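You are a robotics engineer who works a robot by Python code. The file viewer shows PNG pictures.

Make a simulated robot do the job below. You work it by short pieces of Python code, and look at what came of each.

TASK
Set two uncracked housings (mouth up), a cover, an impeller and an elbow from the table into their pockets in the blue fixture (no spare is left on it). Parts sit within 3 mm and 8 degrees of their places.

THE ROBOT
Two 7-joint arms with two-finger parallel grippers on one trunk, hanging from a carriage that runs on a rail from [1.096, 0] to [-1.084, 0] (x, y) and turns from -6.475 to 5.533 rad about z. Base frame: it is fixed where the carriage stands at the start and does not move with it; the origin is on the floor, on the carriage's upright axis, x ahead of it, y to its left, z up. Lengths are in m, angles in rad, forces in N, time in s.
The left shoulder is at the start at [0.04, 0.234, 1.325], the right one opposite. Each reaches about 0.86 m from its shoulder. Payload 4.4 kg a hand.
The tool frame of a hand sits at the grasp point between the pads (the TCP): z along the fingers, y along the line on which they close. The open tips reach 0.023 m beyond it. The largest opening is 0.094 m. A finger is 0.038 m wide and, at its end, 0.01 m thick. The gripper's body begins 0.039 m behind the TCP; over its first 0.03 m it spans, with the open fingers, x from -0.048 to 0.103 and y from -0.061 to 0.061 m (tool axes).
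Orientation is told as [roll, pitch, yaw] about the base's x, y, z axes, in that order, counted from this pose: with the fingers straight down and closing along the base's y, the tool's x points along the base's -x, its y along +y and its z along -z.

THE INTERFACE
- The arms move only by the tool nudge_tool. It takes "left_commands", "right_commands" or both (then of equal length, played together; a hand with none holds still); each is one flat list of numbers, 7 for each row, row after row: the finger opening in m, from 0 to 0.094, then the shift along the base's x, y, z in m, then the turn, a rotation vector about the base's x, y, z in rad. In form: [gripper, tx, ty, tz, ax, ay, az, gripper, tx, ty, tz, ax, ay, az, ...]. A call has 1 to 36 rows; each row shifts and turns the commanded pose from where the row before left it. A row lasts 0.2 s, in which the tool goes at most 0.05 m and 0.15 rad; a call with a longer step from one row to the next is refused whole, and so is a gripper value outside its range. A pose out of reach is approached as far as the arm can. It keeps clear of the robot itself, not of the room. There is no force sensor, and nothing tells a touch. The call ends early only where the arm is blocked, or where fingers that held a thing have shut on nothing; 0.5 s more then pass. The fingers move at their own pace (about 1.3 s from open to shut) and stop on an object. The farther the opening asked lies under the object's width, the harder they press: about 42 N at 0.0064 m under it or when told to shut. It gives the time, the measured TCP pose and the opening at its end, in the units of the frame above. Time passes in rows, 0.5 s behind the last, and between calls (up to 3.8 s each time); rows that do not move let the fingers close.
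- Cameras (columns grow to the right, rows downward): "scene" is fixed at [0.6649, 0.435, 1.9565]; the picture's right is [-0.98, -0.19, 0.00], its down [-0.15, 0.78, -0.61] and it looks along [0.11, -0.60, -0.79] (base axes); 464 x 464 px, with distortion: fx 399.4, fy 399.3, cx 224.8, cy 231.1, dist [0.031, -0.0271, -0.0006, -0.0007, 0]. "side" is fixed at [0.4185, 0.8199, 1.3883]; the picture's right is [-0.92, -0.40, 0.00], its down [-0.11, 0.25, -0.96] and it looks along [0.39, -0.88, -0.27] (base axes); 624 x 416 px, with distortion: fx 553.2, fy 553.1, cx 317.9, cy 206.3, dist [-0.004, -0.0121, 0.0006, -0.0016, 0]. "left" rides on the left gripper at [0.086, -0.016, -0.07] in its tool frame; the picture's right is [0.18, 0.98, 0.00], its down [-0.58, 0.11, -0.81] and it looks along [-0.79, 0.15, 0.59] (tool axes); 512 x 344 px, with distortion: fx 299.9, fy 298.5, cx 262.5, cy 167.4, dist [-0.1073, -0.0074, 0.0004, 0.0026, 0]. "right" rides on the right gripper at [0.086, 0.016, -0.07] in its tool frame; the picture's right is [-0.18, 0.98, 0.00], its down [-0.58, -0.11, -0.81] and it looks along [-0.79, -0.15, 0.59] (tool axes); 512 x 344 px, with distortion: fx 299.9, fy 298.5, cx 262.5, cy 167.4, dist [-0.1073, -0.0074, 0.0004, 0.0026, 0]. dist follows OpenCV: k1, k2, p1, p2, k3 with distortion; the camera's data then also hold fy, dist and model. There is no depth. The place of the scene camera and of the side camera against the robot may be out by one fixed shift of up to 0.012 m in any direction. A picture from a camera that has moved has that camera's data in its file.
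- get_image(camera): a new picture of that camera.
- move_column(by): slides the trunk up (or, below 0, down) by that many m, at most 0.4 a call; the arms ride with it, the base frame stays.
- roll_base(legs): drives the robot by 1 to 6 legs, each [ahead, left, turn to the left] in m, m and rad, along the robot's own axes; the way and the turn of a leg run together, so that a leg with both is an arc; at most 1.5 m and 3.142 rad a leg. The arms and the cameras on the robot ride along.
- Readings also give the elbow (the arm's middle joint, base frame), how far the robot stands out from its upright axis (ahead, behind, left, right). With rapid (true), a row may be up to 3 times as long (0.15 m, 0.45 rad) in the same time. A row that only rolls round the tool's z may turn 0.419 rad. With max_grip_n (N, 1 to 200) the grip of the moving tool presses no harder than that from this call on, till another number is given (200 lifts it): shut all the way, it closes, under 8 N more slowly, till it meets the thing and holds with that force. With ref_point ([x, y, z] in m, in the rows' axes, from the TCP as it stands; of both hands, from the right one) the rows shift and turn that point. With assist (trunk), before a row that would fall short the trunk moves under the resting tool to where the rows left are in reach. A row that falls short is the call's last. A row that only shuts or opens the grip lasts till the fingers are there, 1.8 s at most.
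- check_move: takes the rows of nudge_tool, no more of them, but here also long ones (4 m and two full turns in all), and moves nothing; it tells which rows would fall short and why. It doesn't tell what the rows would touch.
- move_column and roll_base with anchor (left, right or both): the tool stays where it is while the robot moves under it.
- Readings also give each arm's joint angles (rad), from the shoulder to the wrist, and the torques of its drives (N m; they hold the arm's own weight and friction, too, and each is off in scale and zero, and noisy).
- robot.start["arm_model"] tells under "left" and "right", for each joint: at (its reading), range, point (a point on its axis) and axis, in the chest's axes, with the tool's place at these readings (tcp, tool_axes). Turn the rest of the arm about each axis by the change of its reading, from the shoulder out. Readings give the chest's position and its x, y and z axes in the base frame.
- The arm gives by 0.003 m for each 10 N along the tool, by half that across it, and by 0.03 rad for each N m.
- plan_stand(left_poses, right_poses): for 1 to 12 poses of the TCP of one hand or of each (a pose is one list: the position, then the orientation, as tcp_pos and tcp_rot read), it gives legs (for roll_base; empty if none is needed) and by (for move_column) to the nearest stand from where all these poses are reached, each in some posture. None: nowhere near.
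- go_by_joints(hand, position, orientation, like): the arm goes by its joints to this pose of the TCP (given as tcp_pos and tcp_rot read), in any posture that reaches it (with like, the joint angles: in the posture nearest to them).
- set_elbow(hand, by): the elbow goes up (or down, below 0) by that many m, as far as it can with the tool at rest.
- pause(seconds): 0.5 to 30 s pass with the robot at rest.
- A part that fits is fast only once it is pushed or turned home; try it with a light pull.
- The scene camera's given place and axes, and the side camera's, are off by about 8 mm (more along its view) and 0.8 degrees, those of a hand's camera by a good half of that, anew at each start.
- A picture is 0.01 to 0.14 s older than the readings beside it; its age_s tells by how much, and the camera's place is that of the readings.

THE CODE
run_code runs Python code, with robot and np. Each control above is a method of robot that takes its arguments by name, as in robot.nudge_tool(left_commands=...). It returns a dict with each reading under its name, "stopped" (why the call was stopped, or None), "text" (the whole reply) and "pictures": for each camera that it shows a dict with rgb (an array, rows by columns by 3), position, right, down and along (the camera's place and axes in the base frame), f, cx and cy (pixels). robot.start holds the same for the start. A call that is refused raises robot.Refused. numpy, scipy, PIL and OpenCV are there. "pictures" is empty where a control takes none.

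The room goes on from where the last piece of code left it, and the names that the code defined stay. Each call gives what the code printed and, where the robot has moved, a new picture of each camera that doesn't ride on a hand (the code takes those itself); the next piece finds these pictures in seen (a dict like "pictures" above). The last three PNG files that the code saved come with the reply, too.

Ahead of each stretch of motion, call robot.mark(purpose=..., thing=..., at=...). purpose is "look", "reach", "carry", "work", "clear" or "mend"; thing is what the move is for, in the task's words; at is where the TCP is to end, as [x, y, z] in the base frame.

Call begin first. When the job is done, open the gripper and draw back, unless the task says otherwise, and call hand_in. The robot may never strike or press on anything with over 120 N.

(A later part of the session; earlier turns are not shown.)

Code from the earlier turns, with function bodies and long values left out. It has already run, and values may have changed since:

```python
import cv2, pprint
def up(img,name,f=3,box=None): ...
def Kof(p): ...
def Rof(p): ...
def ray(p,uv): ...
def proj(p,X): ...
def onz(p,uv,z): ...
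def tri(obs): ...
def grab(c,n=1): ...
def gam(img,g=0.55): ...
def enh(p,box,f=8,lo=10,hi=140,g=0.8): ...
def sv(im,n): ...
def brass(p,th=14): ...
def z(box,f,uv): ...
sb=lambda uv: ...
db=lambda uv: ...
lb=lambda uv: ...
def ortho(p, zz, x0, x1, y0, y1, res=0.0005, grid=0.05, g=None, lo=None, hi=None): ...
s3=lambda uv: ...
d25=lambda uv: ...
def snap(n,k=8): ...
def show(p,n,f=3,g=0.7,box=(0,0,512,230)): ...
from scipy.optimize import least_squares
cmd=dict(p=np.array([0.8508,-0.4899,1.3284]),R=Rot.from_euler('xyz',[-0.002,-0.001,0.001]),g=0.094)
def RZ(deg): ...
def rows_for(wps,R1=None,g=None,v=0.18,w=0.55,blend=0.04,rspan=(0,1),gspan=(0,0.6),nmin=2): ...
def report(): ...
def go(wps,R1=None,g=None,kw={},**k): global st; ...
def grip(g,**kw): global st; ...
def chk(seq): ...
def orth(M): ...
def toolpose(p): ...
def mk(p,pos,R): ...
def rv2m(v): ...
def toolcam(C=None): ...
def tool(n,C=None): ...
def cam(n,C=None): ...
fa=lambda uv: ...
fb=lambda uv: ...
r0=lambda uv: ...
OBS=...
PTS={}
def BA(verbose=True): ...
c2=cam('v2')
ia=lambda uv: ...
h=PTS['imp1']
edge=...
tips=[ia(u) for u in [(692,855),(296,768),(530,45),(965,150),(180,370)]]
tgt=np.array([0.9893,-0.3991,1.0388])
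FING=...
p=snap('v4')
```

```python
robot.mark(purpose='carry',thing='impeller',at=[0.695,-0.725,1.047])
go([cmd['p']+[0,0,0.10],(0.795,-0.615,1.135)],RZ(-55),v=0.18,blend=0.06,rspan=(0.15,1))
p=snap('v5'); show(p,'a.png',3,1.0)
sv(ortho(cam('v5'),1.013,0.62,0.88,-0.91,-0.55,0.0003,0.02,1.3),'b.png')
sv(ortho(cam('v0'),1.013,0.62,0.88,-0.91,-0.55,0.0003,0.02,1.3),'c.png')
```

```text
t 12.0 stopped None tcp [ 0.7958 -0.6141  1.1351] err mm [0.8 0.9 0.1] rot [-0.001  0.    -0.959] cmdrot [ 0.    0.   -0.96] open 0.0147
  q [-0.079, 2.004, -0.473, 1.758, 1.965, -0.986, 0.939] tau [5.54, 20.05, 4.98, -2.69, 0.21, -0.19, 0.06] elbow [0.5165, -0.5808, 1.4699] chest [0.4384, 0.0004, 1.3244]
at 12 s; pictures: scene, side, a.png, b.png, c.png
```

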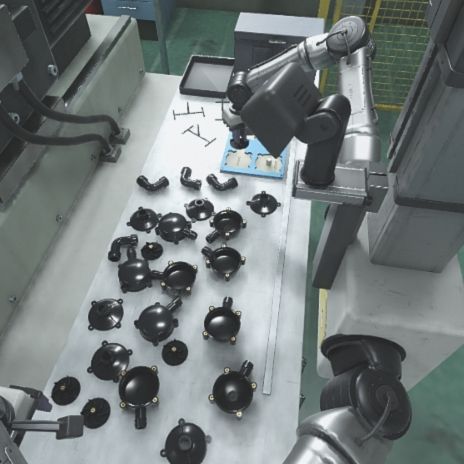

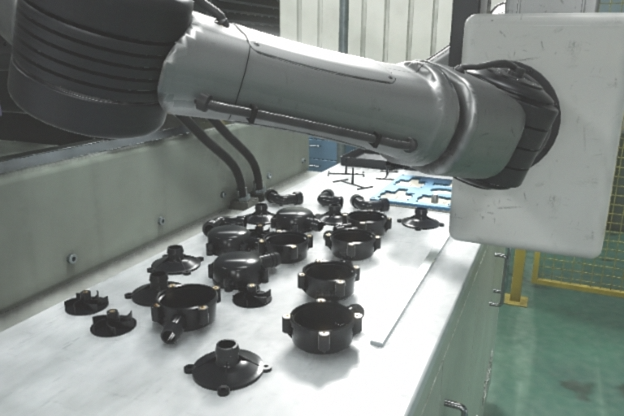

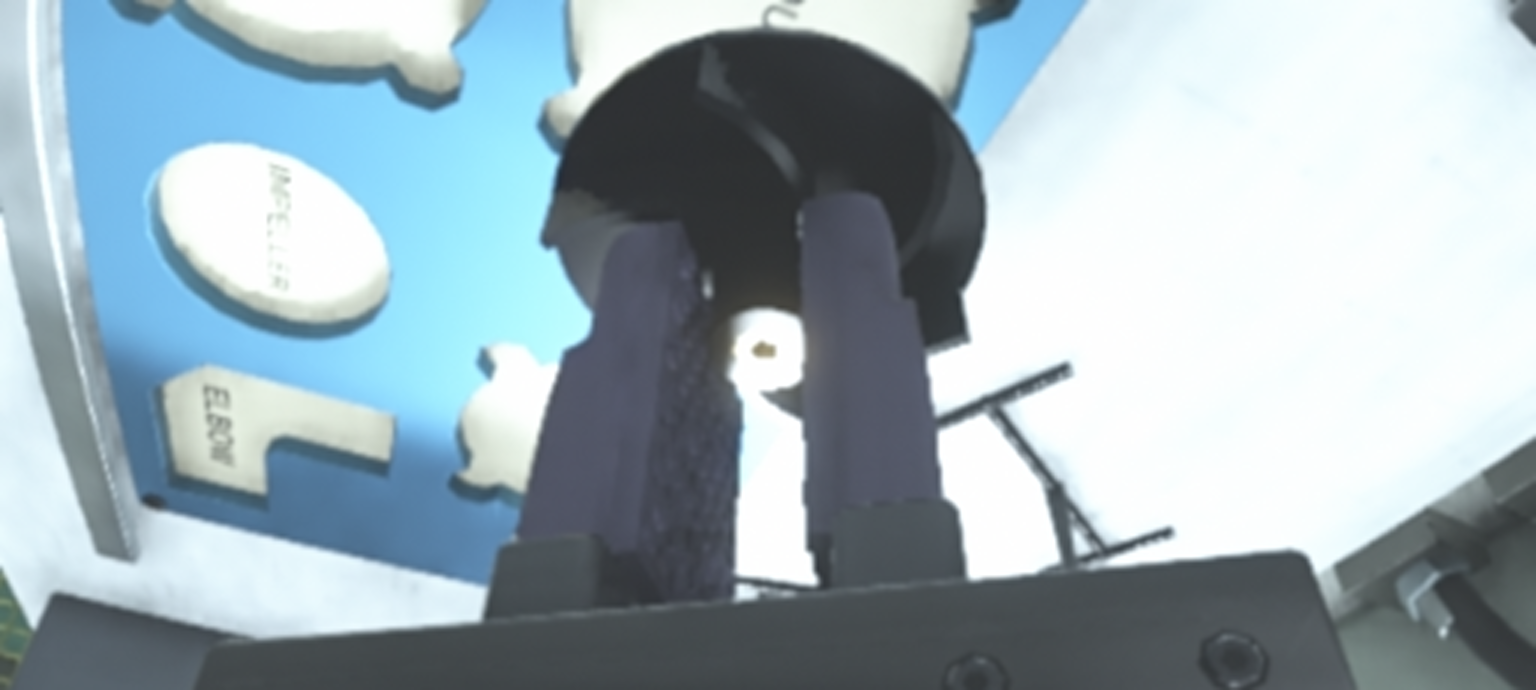

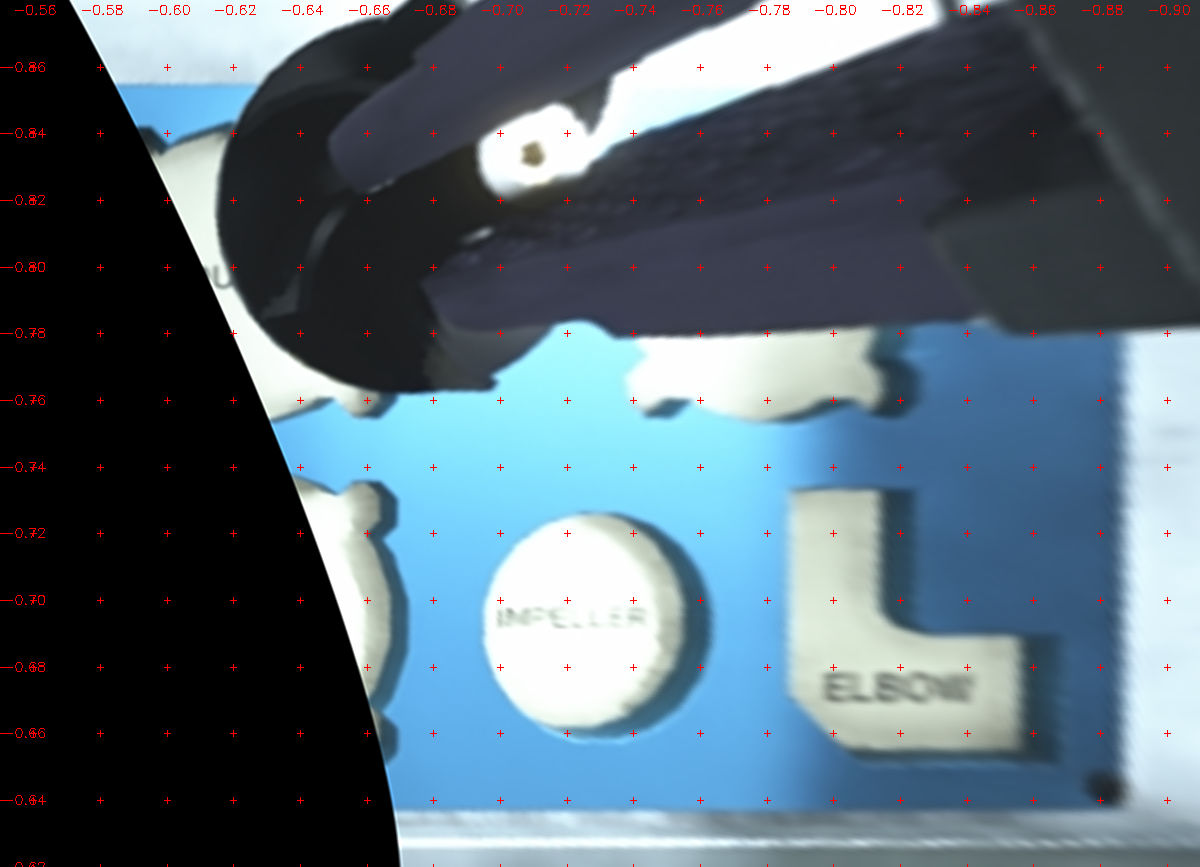

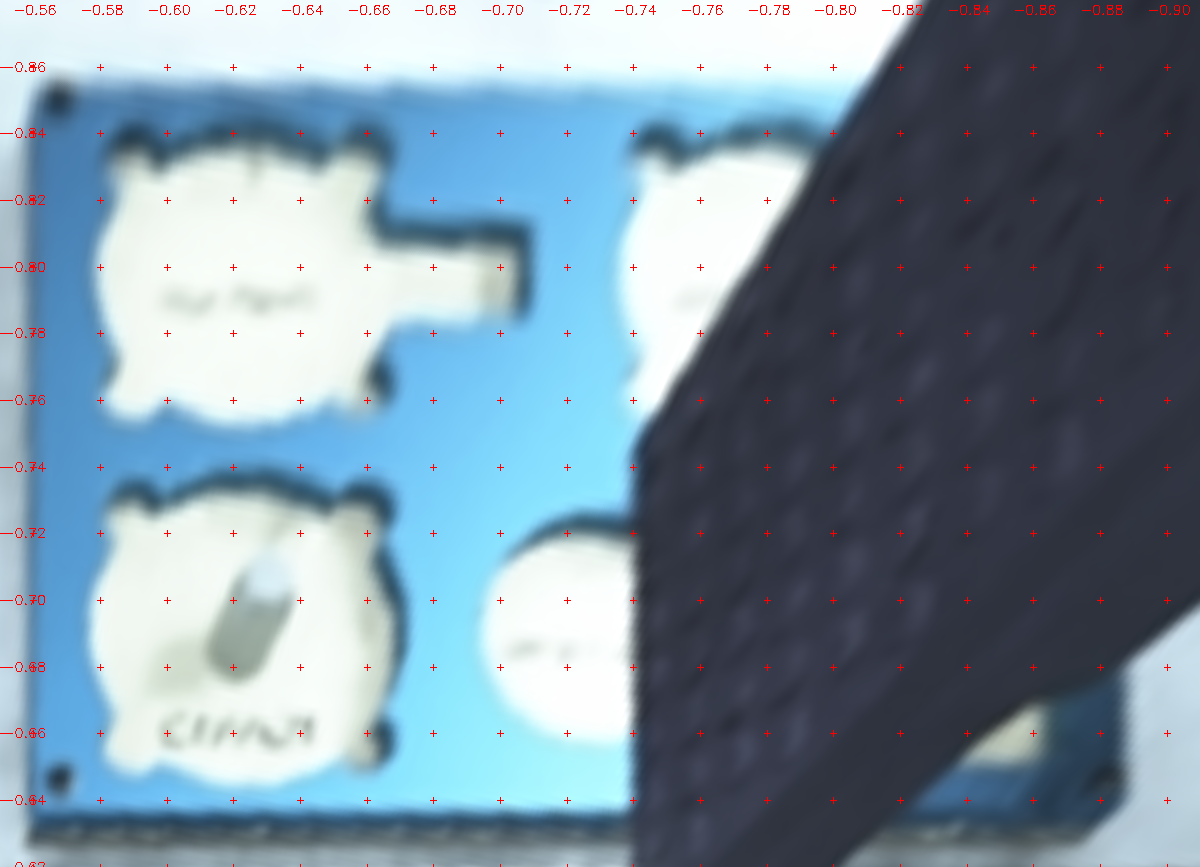

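```python
robot.mark(purpose='carry',thing='impeller',at=[0.692,-0.729,1.046])
go([(0.6915,-0.7295,1.105),(0.6915,-0.7295,1.072)],v=0.13,blend=0.05)
p=snap('v6'); show(p,'a.png',3,1.0)
sv(ortho(cam('v6'),1.013,0.62,0.88,-0.91,-0.55,0.0003,0.02,1.3),'b.png')
```

```text
t 14.4 stopped None tcp [ 0.6921 -0.7282  1.0715] err mm [ 0.6  1.3 -0.5] rot [ 0.    -0.001 -0.962] cmdrot [ 0.    0.   -0.96] open 0.0147
  q [0.197, 1.939, -1.007, 1.541, 2.087, -0.852, 0.508] tau [2.24, 23.28, 3.97, -2.52, 0.12, -0.05, 0.13] elbow [0.4726, -0.5959, 1.4375] chest [0.4385, 0.0004, 1.3244]
at 14 s; pictures: scene, side, a.png, b.png
```

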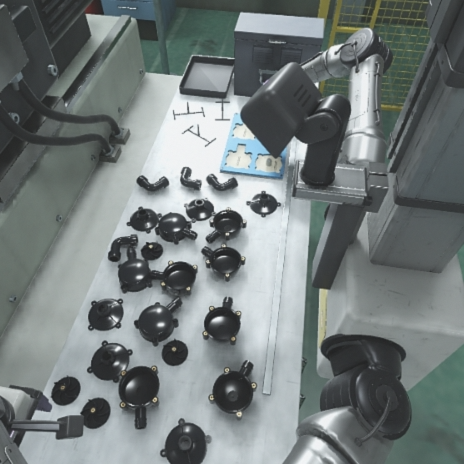

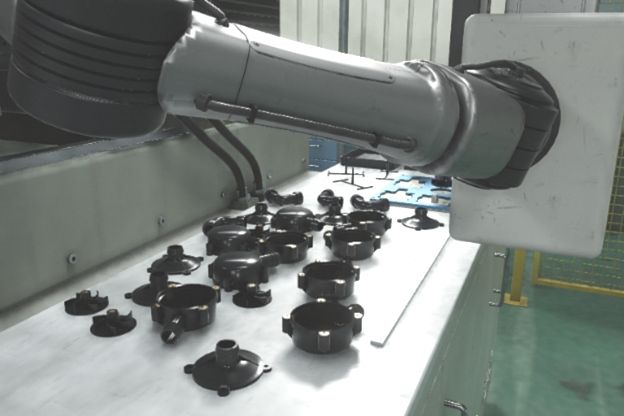

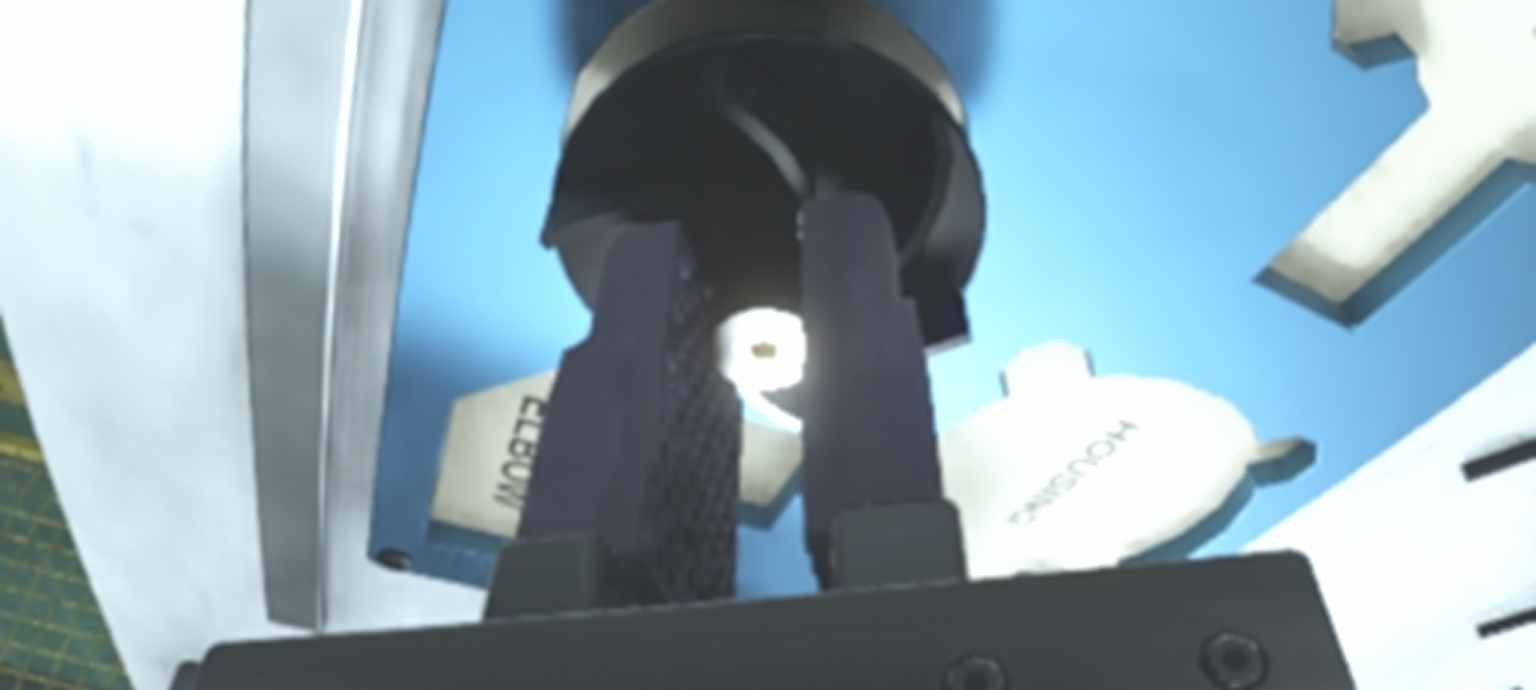

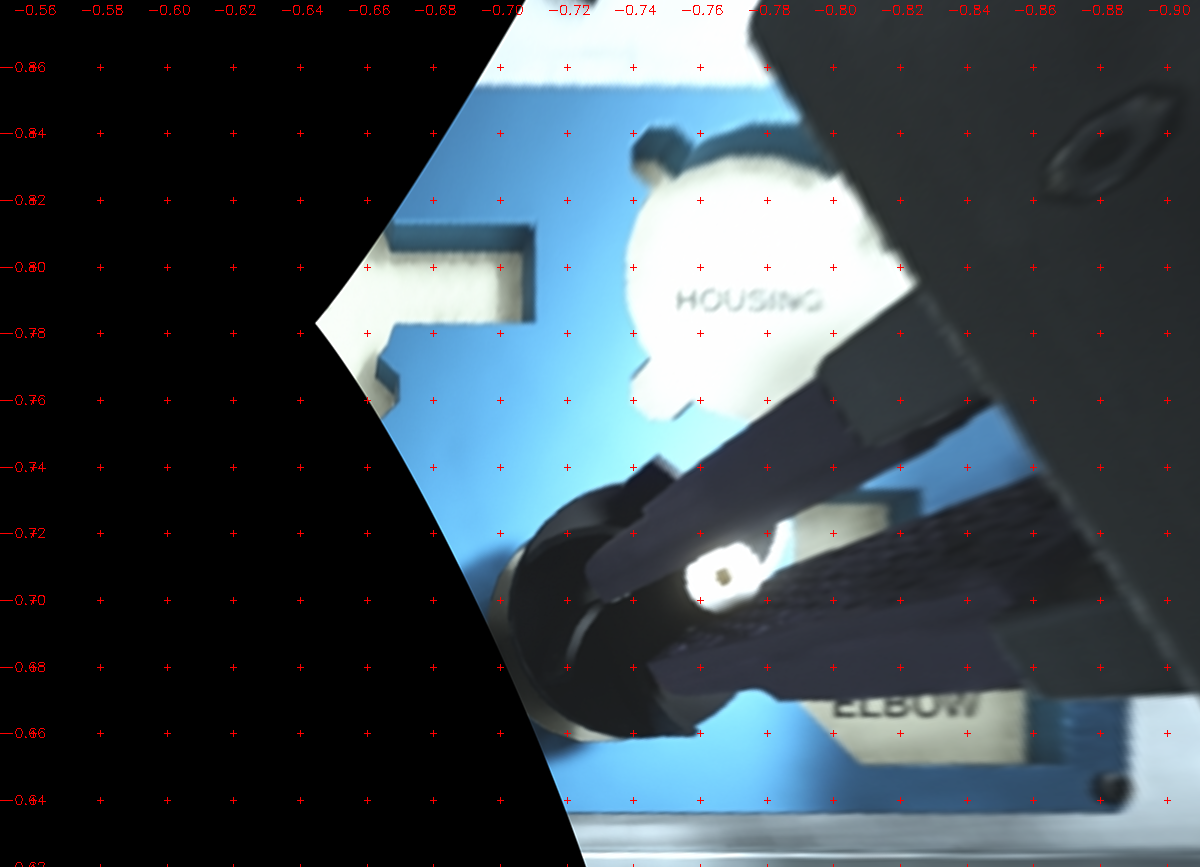

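```python
def oP(n,zz,uv,x1=0.88,y1=-0.55,res=0.0003): return tuple(proj(cam(n),[x1-uv[1]*res,y1-uv[0]*res,zz])[0])
new=dict(
 s3=dict(v0=oP('v0',1.013,(1105,782)),v5=oP('v5',1.013,(1103,789)),v6=oP('v6',1.013,(1111,790)),S=z((212,105),12,(921,177))),
 e1=dict(v5=oP('v5',1.013,(917,488)),v6=oP('v6',1.013,(923,489))),
 e2=dict(v5=oP('v5',1.013,(856,763)),v6=oP('v6',1.013,(860,764))),
 n1=dict(v0=oP('v0',1.013,(532,221)),v6=oP('v6',1.013,(537,222))),
 n2=dict(v0=oP('v0',1.013,(531,323)),v6=oP('v6',1.013,(536,323))),
 k1=dict(v5=oP('v5',1.013,(645,356)),v6=oP('v6',1.013,(650,357))),
 k2=dict(v5=oP('v5',1.013,(691,398)),v6=oP('v6',1.013,(695,401))),
 k3=dict(v5=oP('v5',1.013,(337,492)),v0=oP('v0',1.013,(335,492))),
)
OBS.update(new); OBS['spr1']['v5']=s3((921,427)); del OBS['spr1']['v5']; OBS['spr2']['v5']=s3((1071,368))
OBS['spr3']=dict(v1=s3((403,252)),v5=s3((1173,532)))
BA(list(new)+['imp1','spr2','spr3','lugA','pin','s1'])
def edgefit(p,X,Nrm,score,half=0.004,sign=1,n=41):
    """for model points X with outward normals Nrm, offset (m) of strongest edge of score(rgb)"""
    ts=np.linspace(-half,half,n); out=[]; sc=score(p['f32']).astype(np.float32)
    for x,nn in zip(X,Nrm):
        uv=proj(p,x+ts[:,None]*nn).astype(np.float32)
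        if uv[:,0].min()<1 or uv[:,1].min()<1 or uv[:,0].max()>sc.shape[1]-2 or uv[:,1].max()>sc.shape[0]-2: out.append((np.nan,0)); continue
        v=cv2.remap(sc,uv[None,:,0],uv[None,:,1],cv2.INTER_CUBIC)[0]; g=sign*np.gradient(np.convolve(np.pad(v,2,'edge'),np.ones(5)/5,'valid'))
        i=np.argmax(g); w=np.clip(g-0.6*g[i],0,None)*(abs(np.arange(n)-i)<n/5); out.append(((w*ts).sum()/(w.sum()+1e-9),g[i]))
    return np.array(out)
def circ(X):
    X=np.array(X)[:,:2]; so=least_squares(lambda a:np.linalg.norm(X-a[:2],axis=1)-a[2],[*X.mean(0),0.03],loss='soft_l1',f_scale=0.0003,x_scale=0.001); return so.x,so.fun
zt=np.mean([PTS[k][2] for k in['e1','e2','n1','n2','k1','k2','k3']]); print('plate',zt)
e5=[s3(u) for u in [(160,172),(185,149),(230,142),(280,152),(330,178),(370,225),(391,280),(375,320),(320,337),(260,324),(200,288),(163,245),(151,205)]]
e6=[s3(u) for u in [(563,133),(578,77),(615,30),(655,2),(875,3),(915,35),(950,80),(966,120)]]
c5,f5=circ(onz(cam('v5'),e5,zt)); print(c5,np.round(f5*1e3,1))
X=onz(cam('v6'),e6,zt)[:,:2]; so=least_squares(lambda a:np.linalg.norm(X-a,axis=1)-c5[2],c5[:2],x_scale=0.001); print(so.x,np.round(so.fun*1e3,1),circ(X)[0])
t,R=tool('v3'); hub_t=R.T@(PTS['imp1']-t); print('hub in tool',hub_t); t6,R6=tool('v6'); print('hub now',t6+R6@hub_t,'tool',t6)
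# floor depth from the wall corner
for zz in [1.004,1.005,1.006,1.007,1.008]: print(zz,onz(cam('v6'),[s3((1340,303)),s3((1440,210))],zz)[:,:2].round(4).tolist())
ed=[s3(u) for u in [(555,190),(580,122),(630,72),(690,38),(770,27),(850,42),(920,85),(965,145),(985,215),(975,275),(575,285)]]
for zz in [0.998,0.999,1.0,1.001,1.002]: print(zz,circ(onz(cam('v3'),ed,zz))[0])
```

```text
m [-0.4  3.4 -4.5  0.4  2.9  4.1] +- [0.6 0.2 0.8 1.5 1.5 0.9]
S [-7.9  1.4  6.4 -7.2 -5.4 -9.5] +- [5.1 3.5 4.7 3.6 3.8 2.6]
D [  0.8  -1.3   5.9  -0.6 -10.8   3.8] +- [3.3 3.8 4.9 3.7 2.2 3.7]
L [ 0.8  0.5 -1.6  0.3 -1.4  0.5] +- [2.2 2.2 2.4 3.6 3.3 3.4]
v0 [-0.  -0.  -0.1  0.1  0.4  0.1] +- [0.4 0.4 0.4 0.9 0.9 0.9]
v1 [ 0.   0.1  0.4  0.5 -0.4 -0.3] +- [0.4 0.4 0.4 0.9 0.9 0.9]
v2 [-0.3 -0.  -0.3 -0.1  0.2  0.1] +- [0.4 0.3 0.4 1.  1.  1. ]
v3 [ 0.1 -0.3  0.  -0.1  0.1 -0.1] +- [0.4 0.3 0.4 1.  1.  1. ]
v5 [ 0.1 -0.   0.3 -0.4  0.1  0.3] +- [0.4 0.3 0.4 1.  1.  0.9]
v6 [ 0.1  0.2 -0.3  0.2  0.   0.2] +- [0.4 0.4 0.4 1.  1.  1. ]
fg [-0.87  0.65  0.1 ] [[0.6, -1.1], [-0.5, -0.1], [-0.0, 0.3], [0.4, -1.0], [0.1, 1.1], [-0.5, 0.2], [-0.2, 0.0], [0.5, 0.4], [-0.3, 0.3]] [-0.1  1.2  0.2 -0.3  0. ]
s1 [ 0.6439 -0.5674  1.015 ] [1.2 1.  1.7] {'S': [-0.1, 0.1], 'D': [-0.2, -0.3], 'v0': [-0.0, -0.2]}
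pin [ 0.6922 -0.626   1.0266] [1.3 1.1 1.7] {'S': [0.1, -0.1], 'D': [0.0, 0.1], 'v0': [0.0, 0.1]}
imp1 [ 0.9894 -0.399   1.0244] [1.1 0.4 1.5] {'S': [-0.2, -0.4], 'D': [0.2, 0.3], 'v1': [-0.4, -0.2], 'v2': [-0.3, -0.3], 'v3': [0.3, 0.3]}
lugA [ 1.0057 -0.3351  1.0007] [1.3 0.6 1.9] {'S': [0.1, 0.1], 'v1': [0.1, 0.1], 'v2': [-0.0, -0.0]}
spr2 [ 0.9315 -0.685   1.002 ] [1.2 1.3 1.9] {'S': [-0.1, 0.5], 'v0': [0.3, 0.0], 'v1': [-0.4, 0.0], 'v5': [0.1, -0.0]}
vane [ 1.018  -0.3968  1.0161] [1.6 0.5 1.7] {'v1': [1.1, 0.4], 'v2': [0.4, 0.2], 'v3': [-0.6, -0.3]}
s3 [ 0.643  -0.8801  1.0146] [0.6 1.2 1.1] {'S': [0.1, -0.4], 'v0': [0.1, -0.3], 'v5': [-0.1, 0.2], 'v6': [0.1, -0.1]}
e1 [ 0.7331 -0.8263  1.0131] [0.6 1.4 1.3] {'v5': [-0.0, 0.1], 'v6': [0.0, -0.1]}
e2 [ 0.6506 -0.8066  1.0138] [0.6 1.7 1.6] {'v5': [0.0, -0.0], 'v6': [-0.0, 0.0]}
n1 [ 0.8155 -0.7114  1.0112] [10.3  4.4  8.9] {'v0': [-0.0, -0.0], 'v6': [0.0, 0.0]}
n2 [ 0.7849 -0.7111  1.0111] [5.8 3.  6.2] {'v0': [-0.0, -0.0], 'v6': [0.0, -0.0]}
k1 [ 0.773  -0.7445  1.0128] [0.6 0.9 1.2] {'v5': [-0.0, 0.2], 'v6': [0.0, -0.1]}
k2 [ 0.7603 -0.7586  1.0123] [0.6 0.9 1.2] {'v5': [0.0, -0.1], 'v6': [-0.0, 0.1]}
k3 [ 0.732  -0.6511  1.0131] [0.5 0.8 1.3] {'v0': [-0.1, 0.0], 'v5': [0.0, -0.0]}
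spr3 [ 1.031  -0.7428  1.0023] [2.4 2.2 2.6] {'v1': [-0.2, 0.0], 'v5': [0.1, -0.1]}
plate 1.0124920768120886
[ 0.69210657 -0.72899469  0.03374235] [ 0.4  0.7 -0.  -0.3 -0.2 -1.4  0.1  1.4  0.9 -0.6 -1.2 -0.4  0.3]
[ 0.6912578 -0.7290737] [ 0.2  0.3 -0.  -0.2  0.  -0.2  0.1  0.4] [ 0.69152155 -0.72964068  0.03417928]
hub in tool [ 1.34292951e-03 -2.17143921e-05  1.41204520e-02]
hub now [ 0.69170588 -0.72719443  1.05671107] tool [ 0.69248935 -0.72829391  1.07083086]
1.004 [[0.8142, -0.7097], [0.8129, -0.683]]
1.005 [[0.8131, -0.7092], [0.8118, -0.6827]]
1.006 [[0.812, -0.7088], [0.8108, -0.6825]]
1.007 [[0.8109, -0.7084], [0.8097, -0.6822]]
1.008 [[0.8098, -0.7079], [0.8086, -0.682]]
0.998 [ 0.99055498 -0.39940001  0.03331503]
0.999 [ 0.98981643 -0.39922737  0.03302589]
1.0 [ 0.98907788 -0.39905473  0.03273674]
1.001 [ 0.98833934 -0.39888209  0.03244759]
1.002 [ 0.98760081 -0.39870946  0.03215844]
at 14 s; pictures: none, as the robot has not moved
```

```python
tgt=np.array([0.6913,-0.7316,1.0458])
robot.mark(purpose='carry',thing='impeller',at=tgt.tolist())
go([tgt+[0,0,0.016],tgt],v=0.03,blend=0.005)
p=snap('v7'); show(p,'a.png',3,0.8)
```

```text
t 16.1 stopped None tcp [ 0.6924 -0.7312  1.0468] err mm [1.1 0.4 1. ] rot [-0.002 -0.001 -0.962] cmdrot [ 0.    0.   -0.96] open 0.0147
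  q [0.182, 1.887, -1.011, 1.51, 2.061, -0.827, 0.513] tau [2.16, 22.91, 4.01, -2.63, 0.09, -0.11, 0.09] elbow [0.4816, -0.5986, 1.4189] chest [0.4385, 0.0004, 1.3244]
at 16 s; pictures: scene, side, a.png
```

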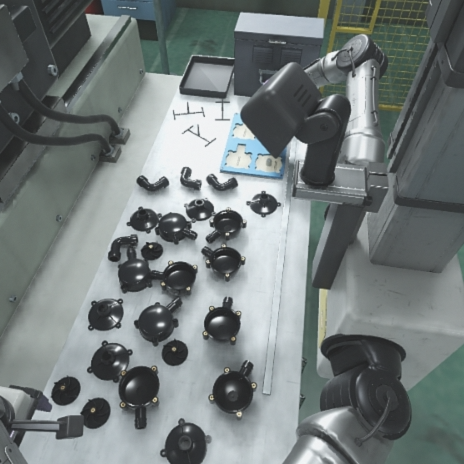

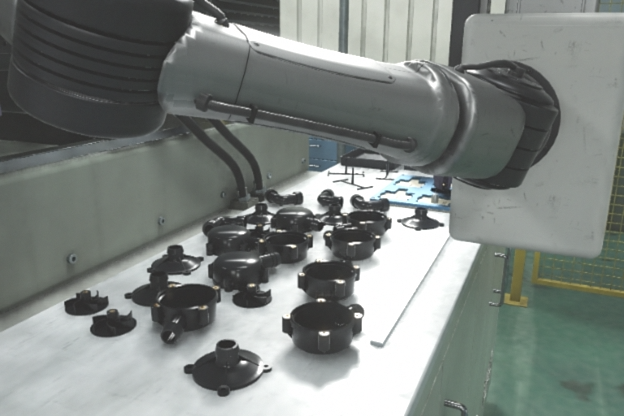

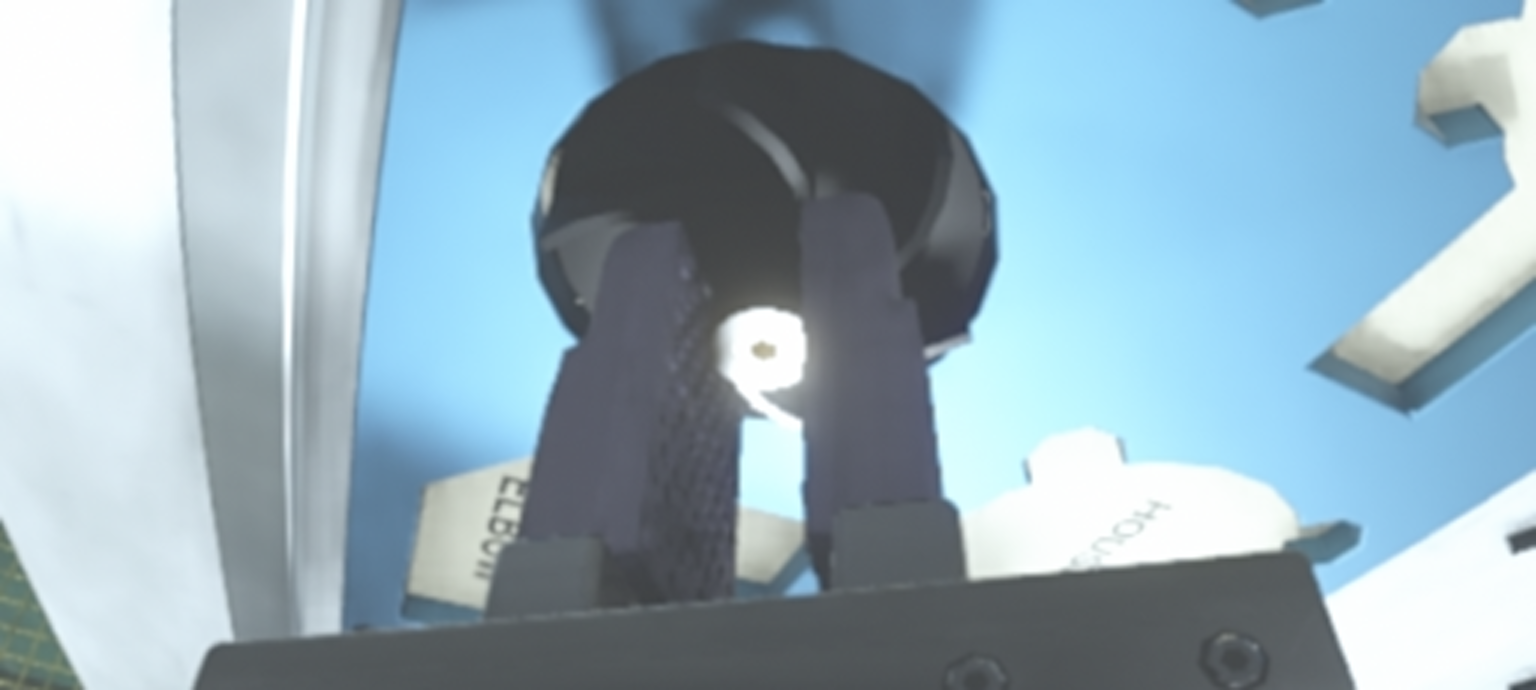

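```python
robot.mark(purpose='clear',thing='impeller',at=(cmd['p']+[0,0,0.06]).tolist())
grip(0.04)
p=snap('v8'); show(p,'a.png',3,0.8)
A=[ortho(cam(n),1.016,0.62,0.98,-0.58,-0.36,0.0004,0.02,0.7) for n in['S','v0']]
sv(np.hstack(A),'b.png')
sv(np.hstack([ortho(cam(n),1.016,0.92,1.14,-0.57,-0.41,0.00025,0.02,0.7) for n in['v1','v2']]),'c.png')
```

```text
t 16.9 stopped None tcp [ 0.6923 -0.7311  1.0467] err mm [1.  0.5 0.9] rot [-0.002 -0.001 -0.962] cmdrot [ 0.    0.   -0.96] open 0.0406
  q [0.182, 1.885, -1.012, 1.51, 2.061, -0.827, 0.513] tau [2.64, 23.01, 3.85, -2.74, 0.18, -0.14, 0.08] elbow [0.4816, -0.5986, 1.4189] chest [0.4385, 0.0003, 1.3244]
at 17 s; pictures: scene, side, a.png, b.png, c.png
```

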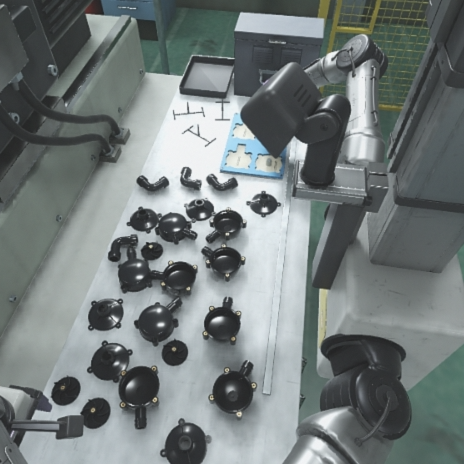

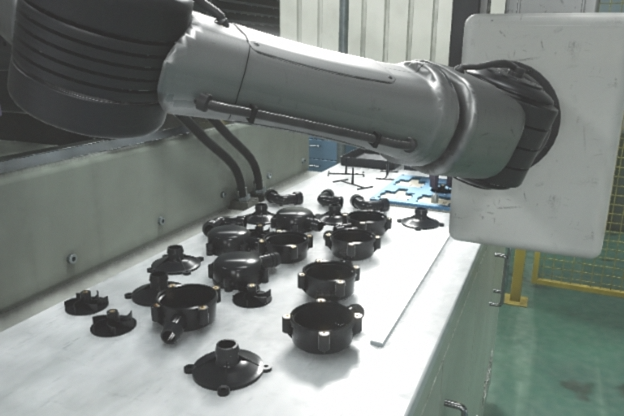

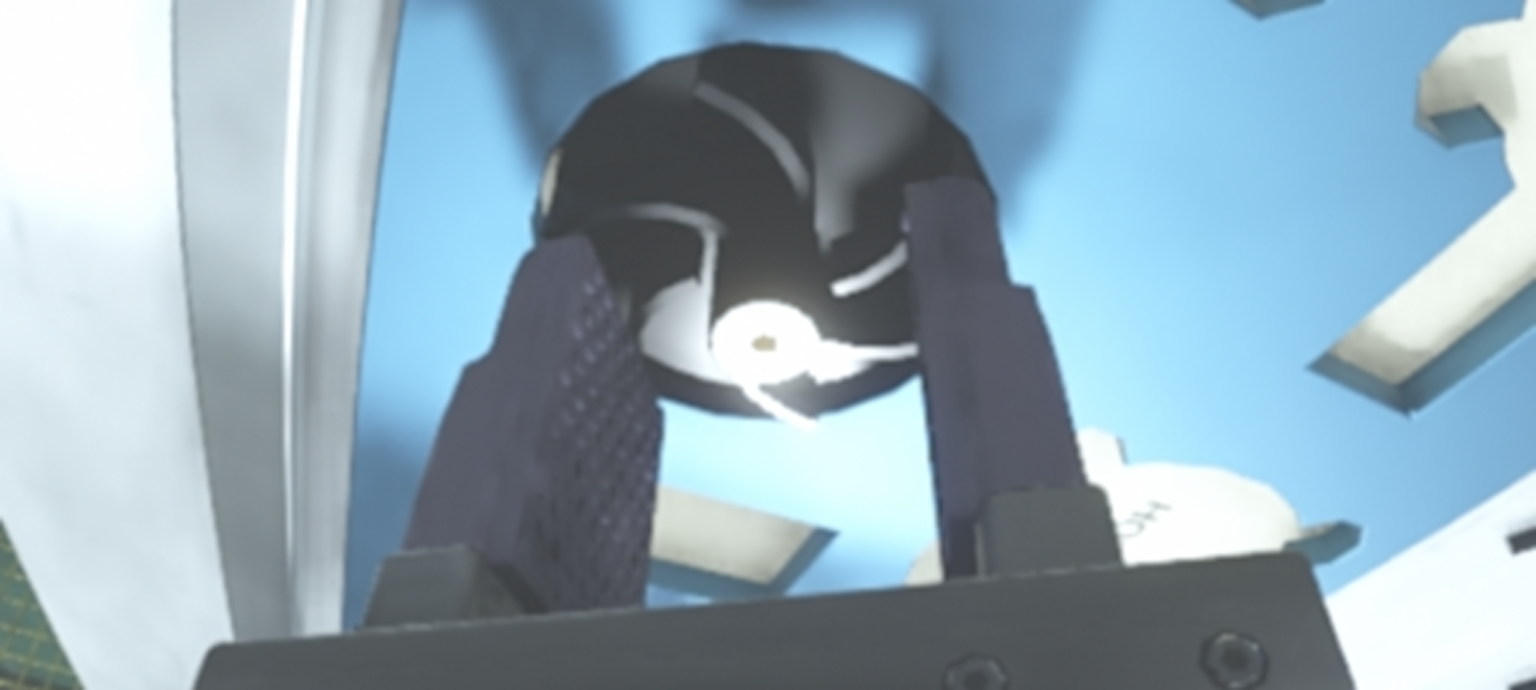

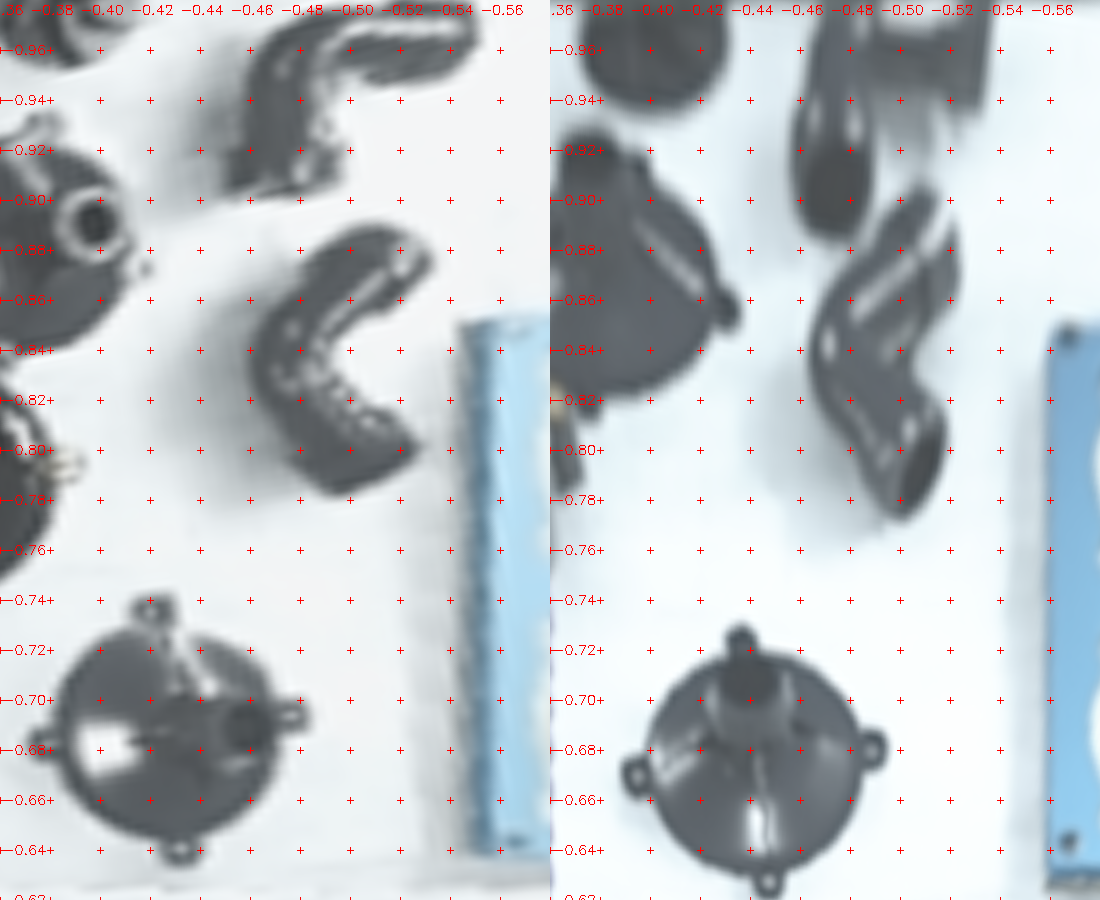

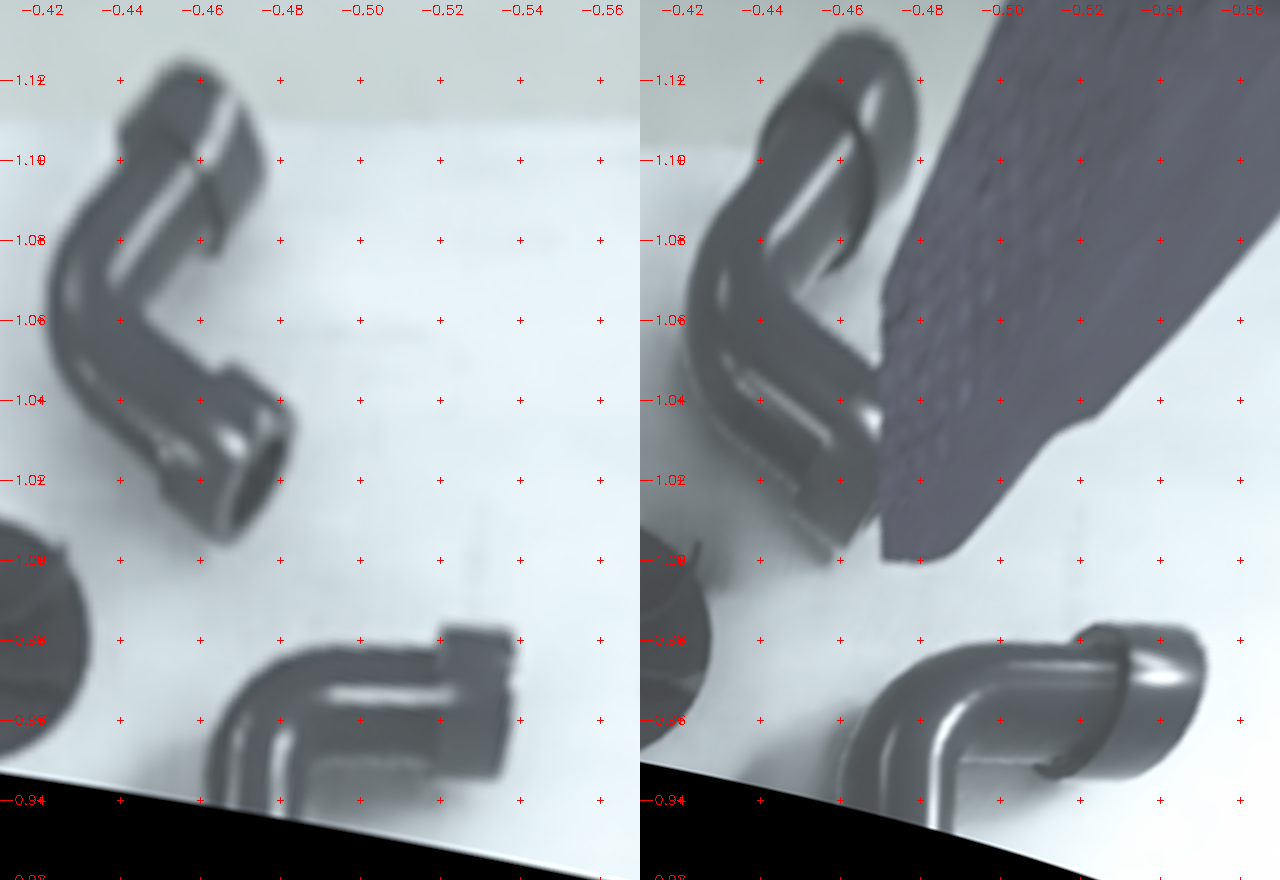

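```python
robot.mark(purpose='reach',thing='elbow',at=[0.868,-0.498,1.033])
go([cmd['p']+[0,0,0.075],(0.825,-0.485,1.11)],RZ(-40),g=0.062,v=0.18,blend=0.05,rspan=(0.15,1))
p=snap('v9'); show(p,'a.png',3,0.8)
```

```text
t 19.7 stopped None tcp [ 0.825  -0.4829  1.11  ] err mm [0.  2.1 0. ] rot [ 0.001 -0.001 -0.702] cmdrot [ 0.     0.    -0.698] open 0.0626
  q [-0.415, 2.019, -0.079, 2.009, 1.77, -0.935, 1.154] tau [7.04, 14.41, 4.31, -1.49, 0.25, -0.06, 0.0] elbow [0.5721, -0.5713, 1.4576] chest [0.4383, 0.0006, 1.3243]
at 20 s; pictures: scene, side, a.png
```

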